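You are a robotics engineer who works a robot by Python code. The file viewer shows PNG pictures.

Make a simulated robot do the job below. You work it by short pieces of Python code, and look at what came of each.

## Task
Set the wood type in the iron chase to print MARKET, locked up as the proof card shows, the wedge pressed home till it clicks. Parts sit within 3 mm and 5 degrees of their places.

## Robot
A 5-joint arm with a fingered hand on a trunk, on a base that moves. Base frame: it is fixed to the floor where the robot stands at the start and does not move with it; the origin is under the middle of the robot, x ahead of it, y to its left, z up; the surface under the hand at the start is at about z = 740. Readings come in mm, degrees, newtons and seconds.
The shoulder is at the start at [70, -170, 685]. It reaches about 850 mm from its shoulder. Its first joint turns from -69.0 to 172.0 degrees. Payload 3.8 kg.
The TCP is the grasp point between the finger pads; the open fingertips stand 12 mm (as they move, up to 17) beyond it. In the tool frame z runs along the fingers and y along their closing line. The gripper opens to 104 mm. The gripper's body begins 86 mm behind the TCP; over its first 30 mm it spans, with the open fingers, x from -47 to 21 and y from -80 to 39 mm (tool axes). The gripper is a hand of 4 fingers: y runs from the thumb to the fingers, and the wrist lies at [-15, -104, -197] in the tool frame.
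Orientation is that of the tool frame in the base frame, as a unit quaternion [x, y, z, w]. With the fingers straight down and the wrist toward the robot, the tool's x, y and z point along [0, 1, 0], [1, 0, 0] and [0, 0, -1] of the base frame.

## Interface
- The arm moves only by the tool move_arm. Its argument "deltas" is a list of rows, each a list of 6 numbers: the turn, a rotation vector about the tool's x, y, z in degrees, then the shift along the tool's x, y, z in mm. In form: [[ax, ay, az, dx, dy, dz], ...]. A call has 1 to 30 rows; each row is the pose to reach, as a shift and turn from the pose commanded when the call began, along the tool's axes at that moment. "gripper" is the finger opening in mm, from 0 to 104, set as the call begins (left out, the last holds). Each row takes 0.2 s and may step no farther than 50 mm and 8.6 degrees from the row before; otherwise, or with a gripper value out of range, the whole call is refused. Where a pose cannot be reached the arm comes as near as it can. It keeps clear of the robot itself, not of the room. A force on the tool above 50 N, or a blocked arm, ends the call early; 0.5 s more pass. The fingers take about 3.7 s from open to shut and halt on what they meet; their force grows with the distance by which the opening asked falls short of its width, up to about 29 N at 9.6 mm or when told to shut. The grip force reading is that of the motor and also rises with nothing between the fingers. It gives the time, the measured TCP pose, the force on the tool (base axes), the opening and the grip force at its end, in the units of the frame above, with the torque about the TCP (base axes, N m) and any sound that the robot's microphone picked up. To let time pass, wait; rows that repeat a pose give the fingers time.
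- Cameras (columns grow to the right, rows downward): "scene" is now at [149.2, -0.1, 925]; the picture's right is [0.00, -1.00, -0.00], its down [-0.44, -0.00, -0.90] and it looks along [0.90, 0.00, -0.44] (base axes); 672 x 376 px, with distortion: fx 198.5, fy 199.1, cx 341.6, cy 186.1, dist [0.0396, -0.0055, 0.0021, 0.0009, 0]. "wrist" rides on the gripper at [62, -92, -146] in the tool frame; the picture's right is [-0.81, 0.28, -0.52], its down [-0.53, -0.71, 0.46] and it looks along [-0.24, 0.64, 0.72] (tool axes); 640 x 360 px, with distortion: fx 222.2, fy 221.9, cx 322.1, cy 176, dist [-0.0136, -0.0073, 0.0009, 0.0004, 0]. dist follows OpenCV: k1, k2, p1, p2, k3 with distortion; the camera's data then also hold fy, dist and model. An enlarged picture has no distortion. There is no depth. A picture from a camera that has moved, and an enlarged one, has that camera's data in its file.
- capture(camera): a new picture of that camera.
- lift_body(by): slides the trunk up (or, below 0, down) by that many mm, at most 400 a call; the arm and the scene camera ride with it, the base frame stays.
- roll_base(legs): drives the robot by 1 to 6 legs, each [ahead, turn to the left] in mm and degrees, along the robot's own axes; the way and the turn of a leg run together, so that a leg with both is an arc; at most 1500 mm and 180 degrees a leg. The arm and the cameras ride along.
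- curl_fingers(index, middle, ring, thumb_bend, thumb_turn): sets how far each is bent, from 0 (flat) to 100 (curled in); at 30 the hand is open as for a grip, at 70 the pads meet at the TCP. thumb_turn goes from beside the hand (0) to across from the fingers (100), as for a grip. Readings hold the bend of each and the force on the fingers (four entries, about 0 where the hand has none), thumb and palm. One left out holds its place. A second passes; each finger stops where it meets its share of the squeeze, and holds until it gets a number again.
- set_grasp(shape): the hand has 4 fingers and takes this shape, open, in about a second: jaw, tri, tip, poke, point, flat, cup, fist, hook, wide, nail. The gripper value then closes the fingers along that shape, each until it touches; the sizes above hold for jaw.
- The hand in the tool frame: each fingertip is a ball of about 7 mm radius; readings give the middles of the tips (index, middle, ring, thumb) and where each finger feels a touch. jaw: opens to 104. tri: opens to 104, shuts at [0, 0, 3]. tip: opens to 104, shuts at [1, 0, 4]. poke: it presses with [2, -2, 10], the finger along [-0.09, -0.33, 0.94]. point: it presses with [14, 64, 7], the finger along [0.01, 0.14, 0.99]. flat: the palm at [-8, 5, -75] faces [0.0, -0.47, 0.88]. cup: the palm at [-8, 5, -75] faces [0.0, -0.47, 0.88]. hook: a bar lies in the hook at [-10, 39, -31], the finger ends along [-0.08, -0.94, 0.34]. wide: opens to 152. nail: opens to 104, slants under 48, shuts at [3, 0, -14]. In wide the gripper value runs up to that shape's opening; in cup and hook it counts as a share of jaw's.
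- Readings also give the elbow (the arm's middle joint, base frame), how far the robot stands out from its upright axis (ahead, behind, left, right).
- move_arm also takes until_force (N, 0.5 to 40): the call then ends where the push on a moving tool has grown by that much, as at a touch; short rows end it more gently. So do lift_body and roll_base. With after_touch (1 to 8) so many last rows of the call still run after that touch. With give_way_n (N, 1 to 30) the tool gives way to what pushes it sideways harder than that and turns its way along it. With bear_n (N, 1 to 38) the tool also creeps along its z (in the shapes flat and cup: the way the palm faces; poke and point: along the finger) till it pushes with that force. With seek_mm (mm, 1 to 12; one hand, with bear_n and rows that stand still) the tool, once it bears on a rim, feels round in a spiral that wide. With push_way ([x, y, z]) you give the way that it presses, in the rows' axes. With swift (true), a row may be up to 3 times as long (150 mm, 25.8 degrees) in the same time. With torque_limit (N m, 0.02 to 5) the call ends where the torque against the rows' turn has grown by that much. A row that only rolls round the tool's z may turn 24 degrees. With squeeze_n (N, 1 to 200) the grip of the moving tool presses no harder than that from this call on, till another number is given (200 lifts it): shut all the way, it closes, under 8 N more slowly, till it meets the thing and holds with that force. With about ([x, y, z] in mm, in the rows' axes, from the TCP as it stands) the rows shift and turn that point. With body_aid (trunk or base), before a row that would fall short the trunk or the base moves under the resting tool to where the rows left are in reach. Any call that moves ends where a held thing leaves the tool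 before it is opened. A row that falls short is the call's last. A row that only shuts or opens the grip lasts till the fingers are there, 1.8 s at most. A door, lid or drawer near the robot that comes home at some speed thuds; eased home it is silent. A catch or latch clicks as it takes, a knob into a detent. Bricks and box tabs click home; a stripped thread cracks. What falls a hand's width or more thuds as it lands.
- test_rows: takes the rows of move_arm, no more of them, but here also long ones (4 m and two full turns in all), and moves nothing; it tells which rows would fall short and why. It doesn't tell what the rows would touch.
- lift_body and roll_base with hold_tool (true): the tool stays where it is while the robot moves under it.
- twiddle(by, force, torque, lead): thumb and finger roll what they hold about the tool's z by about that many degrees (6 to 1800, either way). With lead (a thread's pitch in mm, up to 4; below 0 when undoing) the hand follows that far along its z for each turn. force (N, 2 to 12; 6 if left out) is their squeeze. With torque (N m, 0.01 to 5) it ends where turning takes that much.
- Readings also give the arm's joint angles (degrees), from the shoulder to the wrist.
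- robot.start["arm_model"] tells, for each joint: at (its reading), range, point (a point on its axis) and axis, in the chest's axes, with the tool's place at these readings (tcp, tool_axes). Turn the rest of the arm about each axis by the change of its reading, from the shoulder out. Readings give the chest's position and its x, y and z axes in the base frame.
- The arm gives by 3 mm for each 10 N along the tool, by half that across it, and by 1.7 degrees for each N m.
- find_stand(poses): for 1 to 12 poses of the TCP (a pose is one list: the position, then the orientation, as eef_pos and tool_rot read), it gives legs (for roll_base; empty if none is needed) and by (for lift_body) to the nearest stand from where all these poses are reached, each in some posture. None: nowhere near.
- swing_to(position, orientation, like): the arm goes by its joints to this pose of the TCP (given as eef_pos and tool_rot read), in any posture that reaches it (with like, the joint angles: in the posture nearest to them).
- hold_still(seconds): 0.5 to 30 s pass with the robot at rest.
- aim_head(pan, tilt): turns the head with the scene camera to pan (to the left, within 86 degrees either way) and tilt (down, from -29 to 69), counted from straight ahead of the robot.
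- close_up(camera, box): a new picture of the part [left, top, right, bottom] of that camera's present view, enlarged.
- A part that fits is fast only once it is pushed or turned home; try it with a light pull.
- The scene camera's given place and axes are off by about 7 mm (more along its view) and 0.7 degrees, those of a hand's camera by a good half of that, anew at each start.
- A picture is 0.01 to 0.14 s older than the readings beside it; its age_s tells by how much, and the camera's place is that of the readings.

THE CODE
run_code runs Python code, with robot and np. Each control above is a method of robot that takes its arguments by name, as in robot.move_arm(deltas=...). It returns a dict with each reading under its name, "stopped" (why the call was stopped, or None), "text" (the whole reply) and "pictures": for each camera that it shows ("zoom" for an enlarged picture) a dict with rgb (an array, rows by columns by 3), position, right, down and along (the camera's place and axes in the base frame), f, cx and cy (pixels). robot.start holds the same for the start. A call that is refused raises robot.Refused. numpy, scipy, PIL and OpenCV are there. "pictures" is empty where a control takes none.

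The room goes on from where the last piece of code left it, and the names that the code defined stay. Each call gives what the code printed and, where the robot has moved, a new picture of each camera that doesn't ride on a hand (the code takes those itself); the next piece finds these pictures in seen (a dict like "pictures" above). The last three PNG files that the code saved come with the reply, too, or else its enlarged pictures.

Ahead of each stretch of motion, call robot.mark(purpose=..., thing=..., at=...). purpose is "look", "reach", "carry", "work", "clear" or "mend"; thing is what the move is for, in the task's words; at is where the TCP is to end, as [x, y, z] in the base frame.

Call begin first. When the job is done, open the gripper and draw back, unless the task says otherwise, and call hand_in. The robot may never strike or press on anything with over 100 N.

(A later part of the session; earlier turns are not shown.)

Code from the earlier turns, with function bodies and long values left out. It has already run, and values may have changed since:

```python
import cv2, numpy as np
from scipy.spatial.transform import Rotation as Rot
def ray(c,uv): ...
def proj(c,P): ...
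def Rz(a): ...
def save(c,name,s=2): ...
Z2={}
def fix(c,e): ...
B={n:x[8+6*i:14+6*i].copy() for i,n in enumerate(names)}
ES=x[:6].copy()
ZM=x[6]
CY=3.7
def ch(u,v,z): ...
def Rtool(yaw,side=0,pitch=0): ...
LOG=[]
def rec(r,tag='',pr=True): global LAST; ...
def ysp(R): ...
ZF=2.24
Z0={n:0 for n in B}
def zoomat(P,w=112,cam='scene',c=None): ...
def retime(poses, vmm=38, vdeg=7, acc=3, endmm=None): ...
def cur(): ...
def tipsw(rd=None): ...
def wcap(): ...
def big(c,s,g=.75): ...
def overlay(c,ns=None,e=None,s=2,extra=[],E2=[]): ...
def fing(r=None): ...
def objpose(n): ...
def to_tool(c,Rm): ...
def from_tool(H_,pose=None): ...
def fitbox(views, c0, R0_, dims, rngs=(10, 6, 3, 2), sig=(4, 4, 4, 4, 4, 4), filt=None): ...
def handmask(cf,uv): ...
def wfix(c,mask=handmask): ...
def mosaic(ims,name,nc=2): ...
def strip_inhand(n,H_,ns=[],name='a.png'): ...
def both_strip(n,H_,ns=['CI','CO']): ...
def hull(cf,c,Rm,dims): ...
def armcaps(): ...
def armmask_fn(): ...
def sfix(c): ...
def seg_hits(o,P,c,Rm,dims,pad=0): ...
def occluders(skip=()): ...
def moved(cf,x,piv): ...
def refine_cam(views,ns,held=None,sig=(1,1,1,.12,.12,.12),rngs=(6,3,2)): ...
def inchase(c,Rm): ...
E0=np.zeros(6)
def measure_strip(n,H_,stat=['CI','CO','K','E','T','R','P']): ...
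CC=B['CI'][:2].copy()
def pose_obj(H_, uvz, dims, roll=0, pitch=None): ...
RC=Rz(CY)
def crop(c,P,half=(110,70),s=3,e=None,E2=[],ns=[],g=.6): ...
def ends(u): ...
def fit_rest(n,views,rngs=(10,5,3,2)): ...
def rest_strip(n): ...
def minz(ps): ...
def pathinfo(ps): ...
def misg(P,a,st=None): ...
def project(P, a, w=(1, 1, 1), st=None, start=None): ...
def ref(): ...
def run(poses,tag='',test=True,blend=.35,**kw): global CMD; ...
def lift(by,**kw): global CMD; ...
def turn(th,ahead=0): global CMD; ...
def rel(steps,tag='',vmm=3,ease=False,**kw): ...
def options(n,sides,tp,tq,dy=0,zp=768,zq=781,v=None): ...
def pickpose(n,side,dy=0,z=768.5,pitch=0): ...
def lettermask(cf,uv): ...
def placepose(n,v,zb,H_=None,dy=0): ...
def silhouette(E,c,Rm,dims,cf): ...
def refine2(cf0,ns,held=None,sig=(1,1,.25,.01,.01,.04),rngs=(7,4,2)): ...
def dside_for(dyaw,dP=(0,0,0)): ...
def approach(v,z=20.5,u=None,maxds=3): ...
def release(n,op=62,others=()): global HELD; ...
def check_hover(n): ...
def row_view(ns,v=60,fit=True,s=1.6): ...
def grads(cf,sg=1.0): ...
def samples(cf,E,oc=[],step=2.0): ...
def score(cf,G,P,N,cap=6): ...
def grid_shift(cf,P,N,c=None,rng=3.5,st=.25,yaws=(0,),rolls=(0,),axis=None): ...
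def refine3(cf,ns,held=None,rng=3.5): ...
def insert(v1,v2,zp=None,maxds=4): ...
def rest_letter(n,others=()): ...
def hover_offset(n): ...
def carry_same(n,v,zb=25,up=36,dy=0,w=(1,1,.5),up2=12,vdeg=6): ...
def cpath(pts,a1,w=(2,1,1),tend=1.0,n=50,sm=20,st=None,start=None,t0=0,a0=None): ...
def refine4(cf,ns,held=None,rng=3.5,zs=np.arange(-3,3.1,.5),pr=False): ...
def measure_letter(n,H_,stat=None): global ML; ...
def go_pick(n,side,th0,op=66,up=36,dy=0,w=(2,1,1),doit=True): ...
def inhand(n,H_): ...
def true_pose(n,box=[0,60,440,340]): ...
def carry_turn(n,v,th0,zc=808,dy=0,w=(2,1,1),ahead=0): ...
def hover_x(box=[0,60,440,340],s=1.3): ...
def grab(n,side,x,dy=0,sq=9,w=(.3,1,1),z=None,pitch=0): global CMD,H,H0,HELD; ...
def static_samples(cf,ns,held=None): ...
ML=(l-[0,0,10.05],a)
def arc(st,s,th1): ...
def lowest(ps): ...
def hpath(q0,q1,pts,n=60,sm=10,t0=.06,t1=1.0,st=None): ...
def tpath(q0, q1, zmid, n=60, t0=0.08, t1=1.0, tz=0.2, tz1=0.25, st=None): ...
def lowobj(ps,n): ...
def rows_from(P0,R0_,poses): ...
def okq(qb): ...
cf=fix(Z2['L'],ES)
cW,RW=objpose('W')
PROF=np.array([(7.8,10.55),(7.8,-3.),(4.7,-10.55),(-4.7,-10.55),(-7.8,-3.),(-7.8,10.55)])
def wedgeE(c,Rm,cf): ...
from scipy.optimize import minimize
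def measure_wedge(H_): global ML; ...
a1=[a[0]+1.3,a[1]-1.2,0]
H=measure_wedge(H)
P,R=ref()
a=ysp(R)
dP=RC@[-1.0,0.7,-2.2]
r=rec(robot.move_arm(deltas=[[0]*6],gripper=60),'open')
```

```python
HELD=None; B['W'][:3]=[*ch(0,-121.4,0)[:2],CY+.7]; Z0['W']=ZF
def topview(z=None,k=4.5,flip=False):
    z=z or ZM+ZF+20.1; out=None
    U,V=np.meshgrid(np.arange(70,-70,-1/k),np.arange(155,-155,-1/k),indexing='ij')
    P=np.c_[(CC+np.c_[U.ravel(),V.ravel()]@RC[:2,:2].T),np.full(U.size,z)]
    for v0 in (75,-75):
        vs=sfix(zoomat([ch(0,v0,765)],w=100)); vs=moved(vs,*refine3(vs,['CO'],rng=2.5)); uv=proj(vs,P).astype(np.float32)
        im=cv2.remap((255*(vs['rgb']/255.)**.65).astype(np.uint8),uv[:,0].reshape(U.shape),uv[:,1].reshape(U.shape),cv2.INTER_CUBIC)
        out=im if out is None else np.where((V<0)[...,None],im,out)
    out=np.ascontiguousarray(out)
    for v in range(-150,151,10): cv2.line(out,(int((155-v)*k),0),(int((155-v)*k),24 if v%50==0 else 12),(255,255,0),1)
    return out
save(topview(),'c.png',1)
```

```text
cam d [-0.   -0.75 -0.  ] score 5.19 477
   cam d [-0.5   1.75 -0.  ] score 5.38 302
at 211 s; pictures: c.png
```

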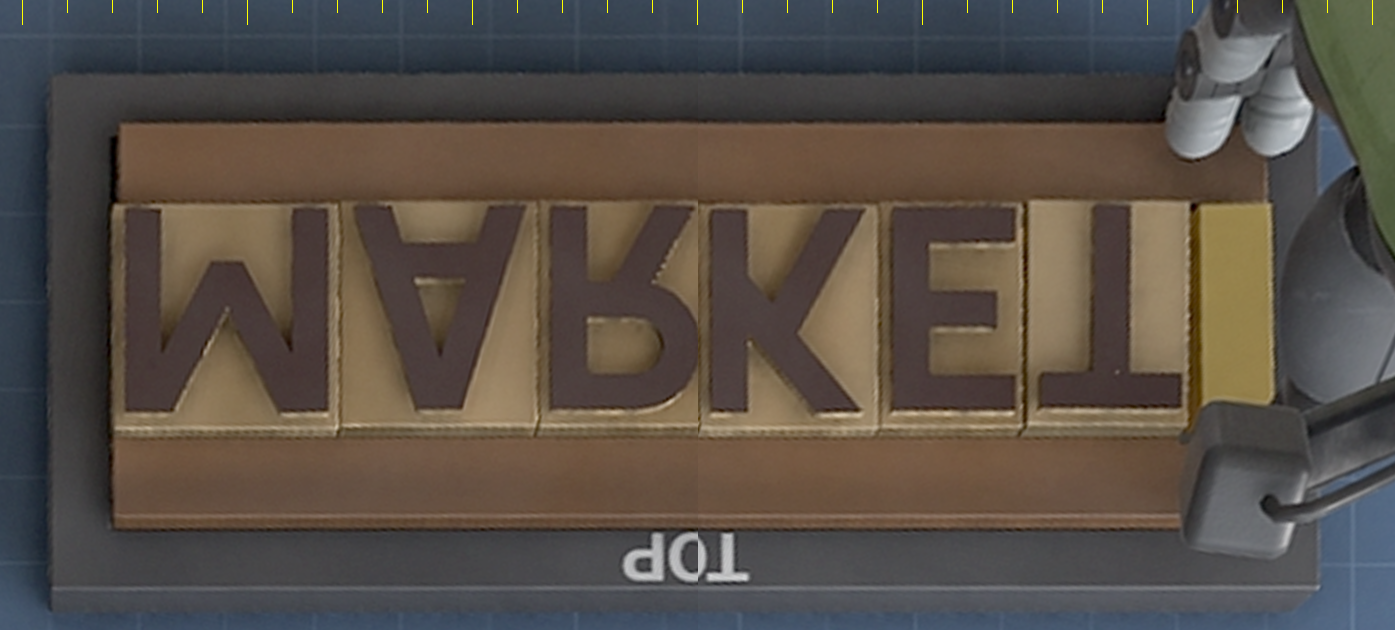

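```python
P,R=cur(); CMD=((ref()[0]+P+[0.25,-2.25,-1.5])/2+[0,-.8,0],ref()[1])
Wt_=ch(0,-121.4,771.6); Rp=Rtool(CY,1,0); Pp=Wt_-Rp@[2,-2,10]; print(Pp,CMD[0])
robot.mark(purpose='reach',thing='wedge',at=Pp.round().tolist())
run(retime(cpath([[Pp[0],Pp[1],800]],[CY,1,0],w=(.3,.3,1),start=ref()),vmm=10),'up',blend=0)
rec(robot.set_grasp(shape='poke'),'poke'); fing()
z=zoomat([Wt_+[0,0,8]],w=200,cam='wrist'); zs=zoomat([Wt_],w=100)
vw=wfix(zoomat([Wt_+[-10,15,0]],w=360,cam='wrist'),handmask); x,piv=refine4(vw,[k for k in B if k not in('CI','W')],rng=5,zs=np.arange(-4,4.1,.5))
tp=tipsw()[0]+x[:3]; print('tip in chase',RC.T@(tp-ch(0,0,0)))
mosaic([overlay(moved(wfix(z),x,piv),ns=['W'],e=E0,s=1,extra=[(tp,7)]),crop(zs,Wt_+[0,0,10],(106,60),3,ns=['W'])],'a.png')
```

```text
[ 489.69 -257.09  781.56] [ 488.19 -252.64  786.31]
   path margin 19.3 end [3.7 1.  0.7] [-47.  58. 103. -32.  81.]
up t 211.8 stop: None | P [489.4, -255.2, 800.3] ysp [3.8 0.9 0.7] F [-0.4, 0.6, -0.4] w 61.7 gf 0.0 h 1335.8 base [15.4, -12.1, 32.6] q [-46.5, 58.0, 0.0, 103.6, 0.0, -32.6, 81.0]
   extra {"joints allow a turn about the tool's z of": [40.0, -10.0]}
   read-cmd [-0.3  1.9  0.3] [ 0.1 -0.1  0. ]
poke t 213.4 stop: None | P [489.3, -255.3, 800.1] ysp [3.8 0.9 0.7] F [0.4, 1.5, -0.7] w 0.0 gf 0.1 h 1334.8 base [15.4, -12.1, 32.6] q [-46.5, 57.9, 0.0, 103.6, 0.0, -32.6, 80.9]
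   tips [[2.0, 3.8, 4.4], [-9.3, -3.1, -41.9], [-25.3, -7.3, -48.3], [10.0, -1.3, -37.1]] bend [69.0, 90.0, 91.0, 100.0, 95.0] ff [0.0, 0.0, 0.1, 0.0, 0.0, 0.1] M [0.01, -0.02, -0.02]
   cam d [ 1.   -1.25 -1.  ] score 5.13 568
tip in chase [   6.39 -121.    794.69]
at 213 s; pictures: scene, a.png
```

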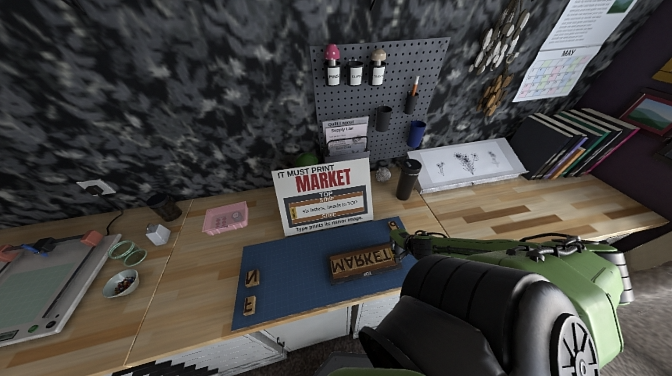

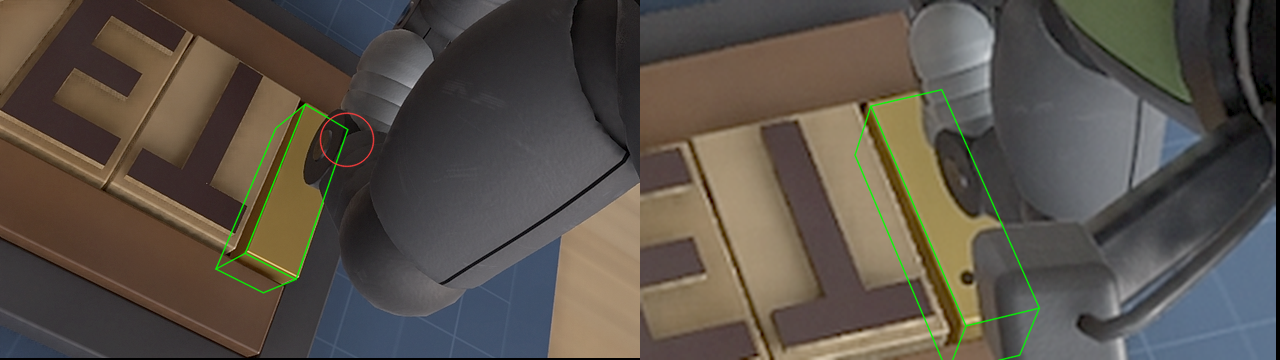

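```python
robot.mark(purpose='work',thing='wedge',at=(Pp+[-4,0,-3]).round().tolist())
P,R=ref(); zz=[-3,-7,-11,-13.5,-15]+list(np.arange(-16,-32,-1.)); ps=[]; a=ysp(R)
for z_ in zz:
    p=P+RC@[-4*min(1,z_/-11),-0.3*min(1,z_/-11),z_]; a=project(p,[CY,1,0],(.3,.3,1),None,a)[0]; ps.append((p,Rtool(*a)))
r=run(ps,'press',until_force=15); print(r['text'])
```

```text
press t 216.5 stop: stopped in row 13: the force on the tool changed by as much as was asked; the commanded pose now lies on the row's line, as far along as the tool got | P [487.1, -256.6, 785.1] ysp [3.8 0.9 0.2] F [0.2, -0.7, 3.3] w 0.0 gf 0.1 h 1335.0 base [15.4, -12.1, 32.7] q [-44.1, 53.6, 0.0, 100.5, 0.0, -30.8, 76.2]
   extra {'touch': [[4.7, 4.0, 11.0], None, None, None], "joints allow a turn about the tool's z of": [0.0, 0.0], 'heard': 'snap', 'stopped in row 13': "the force on the tool changed by as much as was asked; the commanded pose now lies on the row's line, as far along as the tool got"}
   read-cmd [ 1.4  1.  16.1] [ 0.1 -0.1  0.4]
time: 216.5
eef_pos: [487.1, -256.6, 785.1]
tool_rot: [0.683, 0.73, 0.004, -0.007]
ft_force: [0.2, -0.7, 3.3]
moment: [0.0, -0.01, -0.01]
width: 0.0
grip_force: 0.1
shape: poke
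bend: [71.0, 93.0, 95.0, 100.0, 100.0]
finger forces: [3.3, 0.1, 0.0, 0.0, 0.0, 0.0]
fingertips: [[2.2, -0.3, 2.9], [-8.7, -3.0, -46.2], [-24.6, -7.4, -55.4], [5.6, -3.3, -40.8]]
touch: [[4.7, 4.0, 11.0], -, -, -]
joint angles: [-44.1, 53.6, 0.0, 100.5, 0.0, -30.8, 76.2]
elbow: [213.4, -411.9, 1169.2]
joints allow a turn about the tool's z of: [0.0, 0.0]
trunk travel left (down, up): [-788.0, 152.0]
robot x, y, heading: [15.4, -12.1, 32.7]
stands out: [308.0, 272.0, 309.0, 516.0]
chest position: [15.6, -14.6, 1335.0]
chest axes: [[0.8401, 0.5425, 0.0005], [-0.5425, 0.8401, -0.0001], [-0.0004, -0.0002, 1.0]]
head pan, tilt: [-41.9, 46.0]
heard: snap
stopped in row 13: the force on the tool changed by as much as was asked; the commanded pose now lies on the row's line, as far along as the tool got
at 216 s; pictures: scene
```

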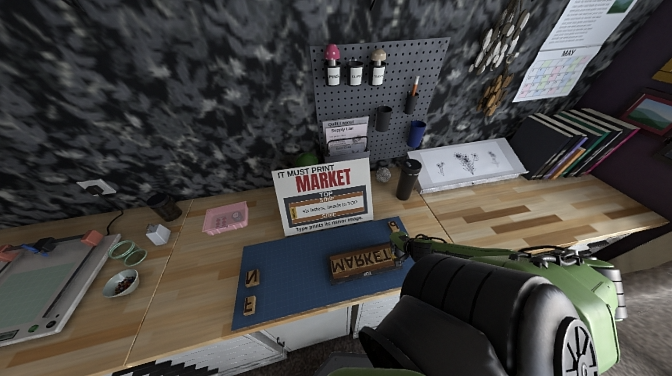

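```python
w=wcap(); vw=wfix(zoomat([Wt_+[-10,15,0]],w=360,cam='wrist',c=w),handmask); x,piv=refine4(vw,[k for k in B if k not in('CI','W')],rng=5,zs=np.arange(-4,4.1,.5))
z=moved(wfix(zoomat([Wt_+[-5,10,0]],w=170,cam='wrist',c=w)),x,piv)
vs=sfix(zoomat([Wt_+[0,30,0]],w=100)); vs=moved(vs,*refine3(vs,[k for k in B if k not in('CI','W')],rng=2.5)); cW,RW=objpose('W')
mosaic([overlay(z,ns=['T'],e=E0,s=1,E2=wedgeE(cW,RW,z)),crop(vs,Wt_,(106,60),3,E0,E2=wedgeE(cW,RW,vs),ns=['T']),big(z,1,.6),crop(vs,Wt_,(106,60),3,E0)],'b.png')
```

```text
cam d [ 0.75 -2.5  -2.5 ] score 5.17 520
   cam d [-0.5  -0.75 -0.  ] score 5.39 738
at 216 s; pictures: b.png
```

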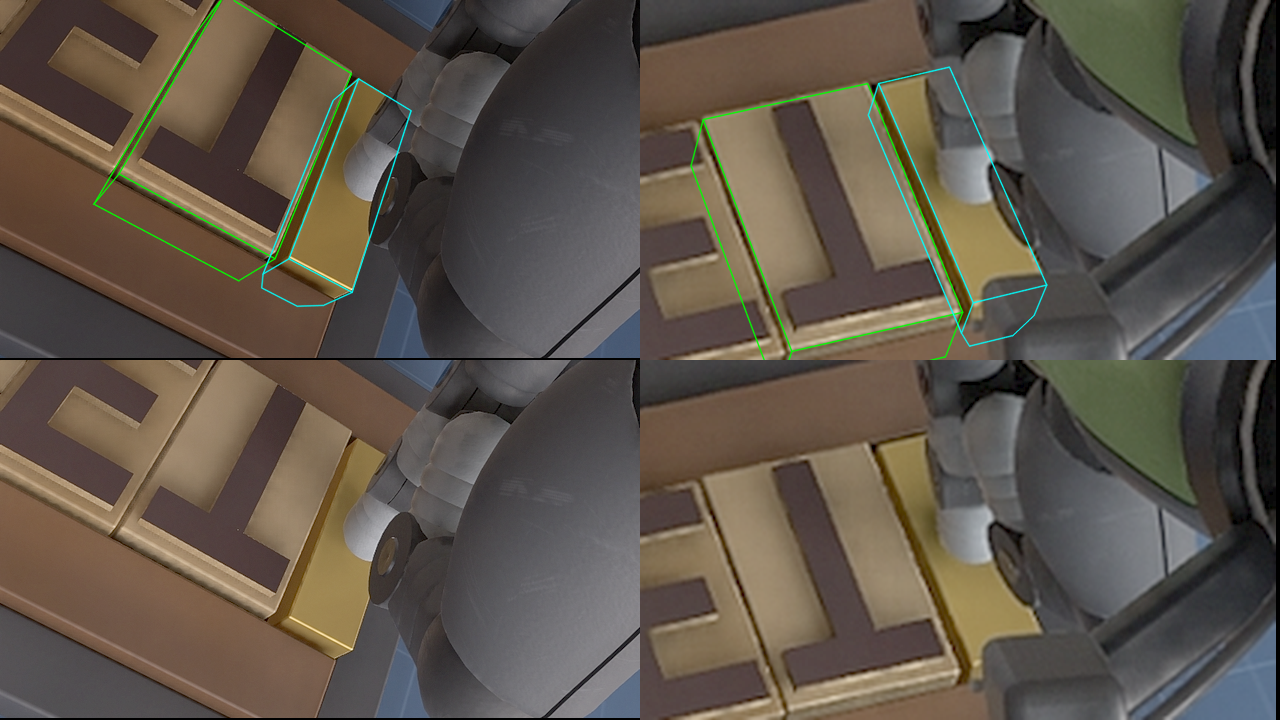

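```python
robot.mark(purpose='clear',thing='wedge',at=(cur()[0]+[0,0,125]).round().tolist())
r=lift(125); print('heard' in r and r['heard'])
r=rec(robot.set_grasp(shape='jaw'),'open'); print('heard' in r and r['heard'])
print([(t,d.get('heard')) for t,d in LOG if 'heard' in d],[(t,d['stopped']) for t,d in LOG if d['stopped']])
def topview(k=4.5):
    z=ZM+ZF+20.1; out=None
    U,V=np.meshgrid(np.arange(70,-70,-1/k),np.arange(155,-155,-1/k),indexing='ij')
    P=np.c_[(CC+np.c_[U.ravel(),V.ravel()]@RC[:2,:2].T),np.full(U.size,z)]; xx=None
    for v0 in (75,-75):
        vs=sfix(zoomat([ch(0,v0,765)],w=100)); xx=xx or refine3(vs,['CO'],rng=2.5); vs=moved(vs,*xx); uv=proj(vs,P).astype(np.float32)
        im=cv2.remap((255*(vs['rgb']/255.)**.65).astype(np.uint8),uv[:,0].reshape(U.shape),uv[:,1].reshape(U.shape),cv2.INTER_CUBIC)
        out=im if out is None else np.where((V<0)[...,None],im,out)
        for n in ('MAR' if v0>0 else 'KET'): fit_rest(n,[vs],rngs=(2,))
    return np.ascontiguousarray(out[::-1,::-1])
save(topview(),'f.png',1)
z=zoomat([[400,330,750],[640,-330,750],[640,330,750]],w=200); save(overlay(z,ns=['N','F','P','CO'],s=1.8),'g.png',1)
```

```text
lift t 218.5 stop: None | P [484.3, -255.8, 907.9] ysp [3.8 1.  0.3] F [0.0, 0.4, -0.1] w 0.0 gf 0.0 h 1460.3 base [15.4, -12.1, 32.6] q [-44.1, 53.2, 0.0, 100.4, 0.0, -30.7, 75.9]
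False
open t 219.4 stop: None | P [484.3, -255.7, 908.3] ysp [3.8 1.  0.3] F [0.2, -0.4, -0.4] w 93.5 gf 0.0 h 1460.3 base [15.4, -12.1, 32.6] q [-44.1, 53.3, 0.0, 100.4, 0.0, -30.7, 75.9]
False
[('press', 'snap')] [('press', "stopped in row 13: the force on the tool changed by as much as was asked; the commanded pose now lies on the row's line, as far along as the tool got")]
   cam d [-0.75 -0.75 -0.  ] score 5.24 465
   M moved [-0.04  0.04  0.45] n [42] in chase u,v [ -0.83 105.24] yaw 0.45
   A moved [ 0.31 -0.03  0.16] n [19] in chase u,v [-0.09 58.15] yaw 0.16
   R moved [-0.09 -0.01  0.26] n [25] in chase u,v [-0.09 17.09] yaw 0.25
   K moved [-0.53 -0.44  0.05] n [23] in chase u,v [ -0.55 -22.3 ] yaw 0.05
   E moved [-0.77  0.43 -0.08] n [21] in chase u,v [ -0.54 -58.12] yaw -0.08
   T moved [ 0.04  0.17 -0.28] n [31] in chase u,v [ -0.06 -93.43] yaw -0.28
at 220 s; pictures: scene, f.png, g.png
```

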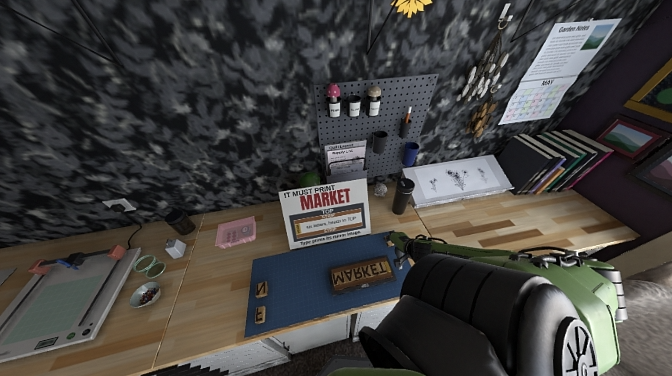

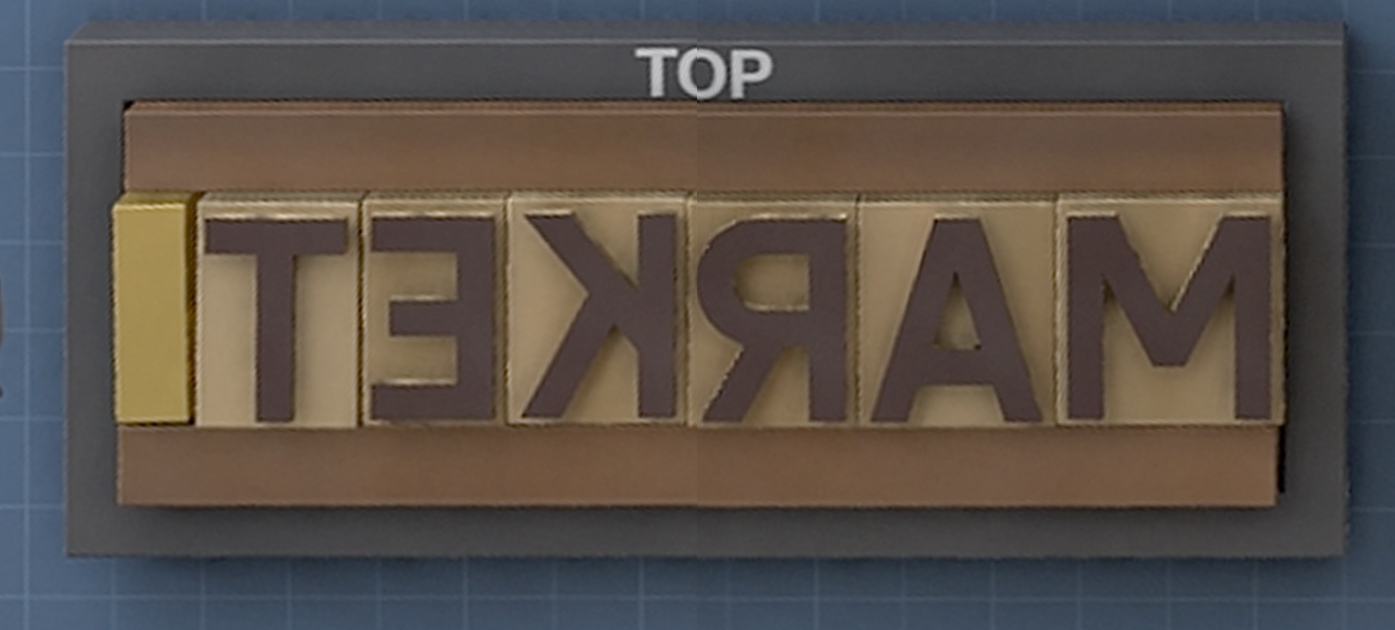

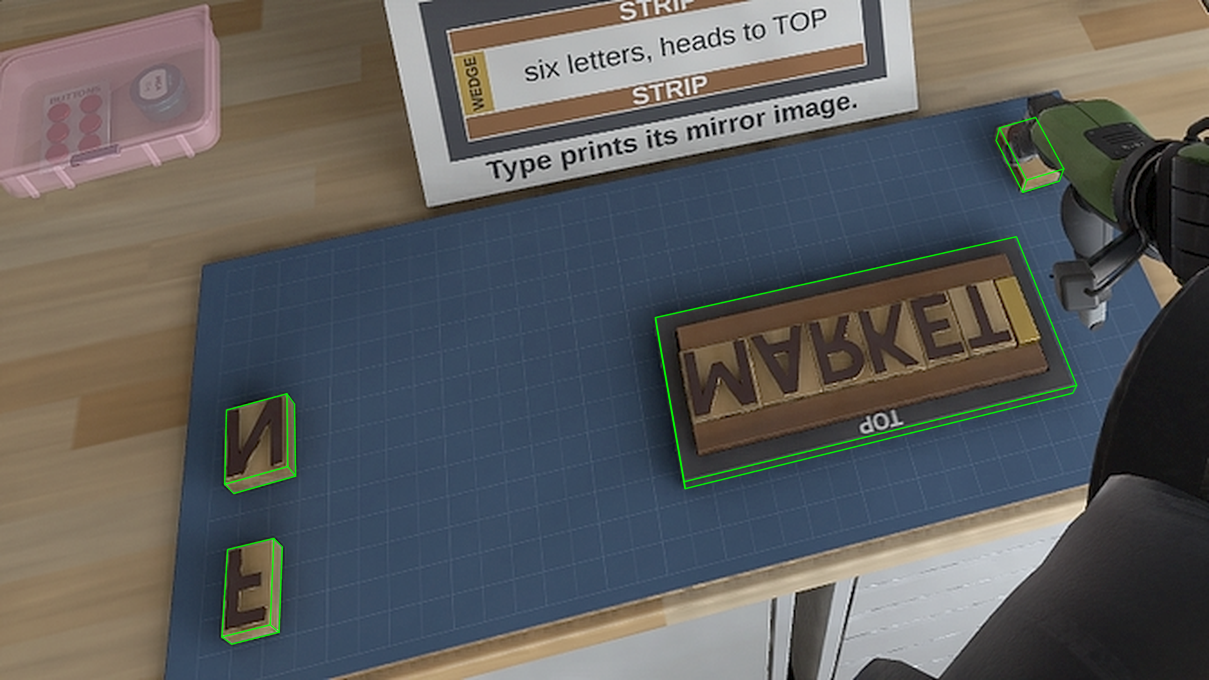

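Request:
hand_in()

```text
Handed in.
```

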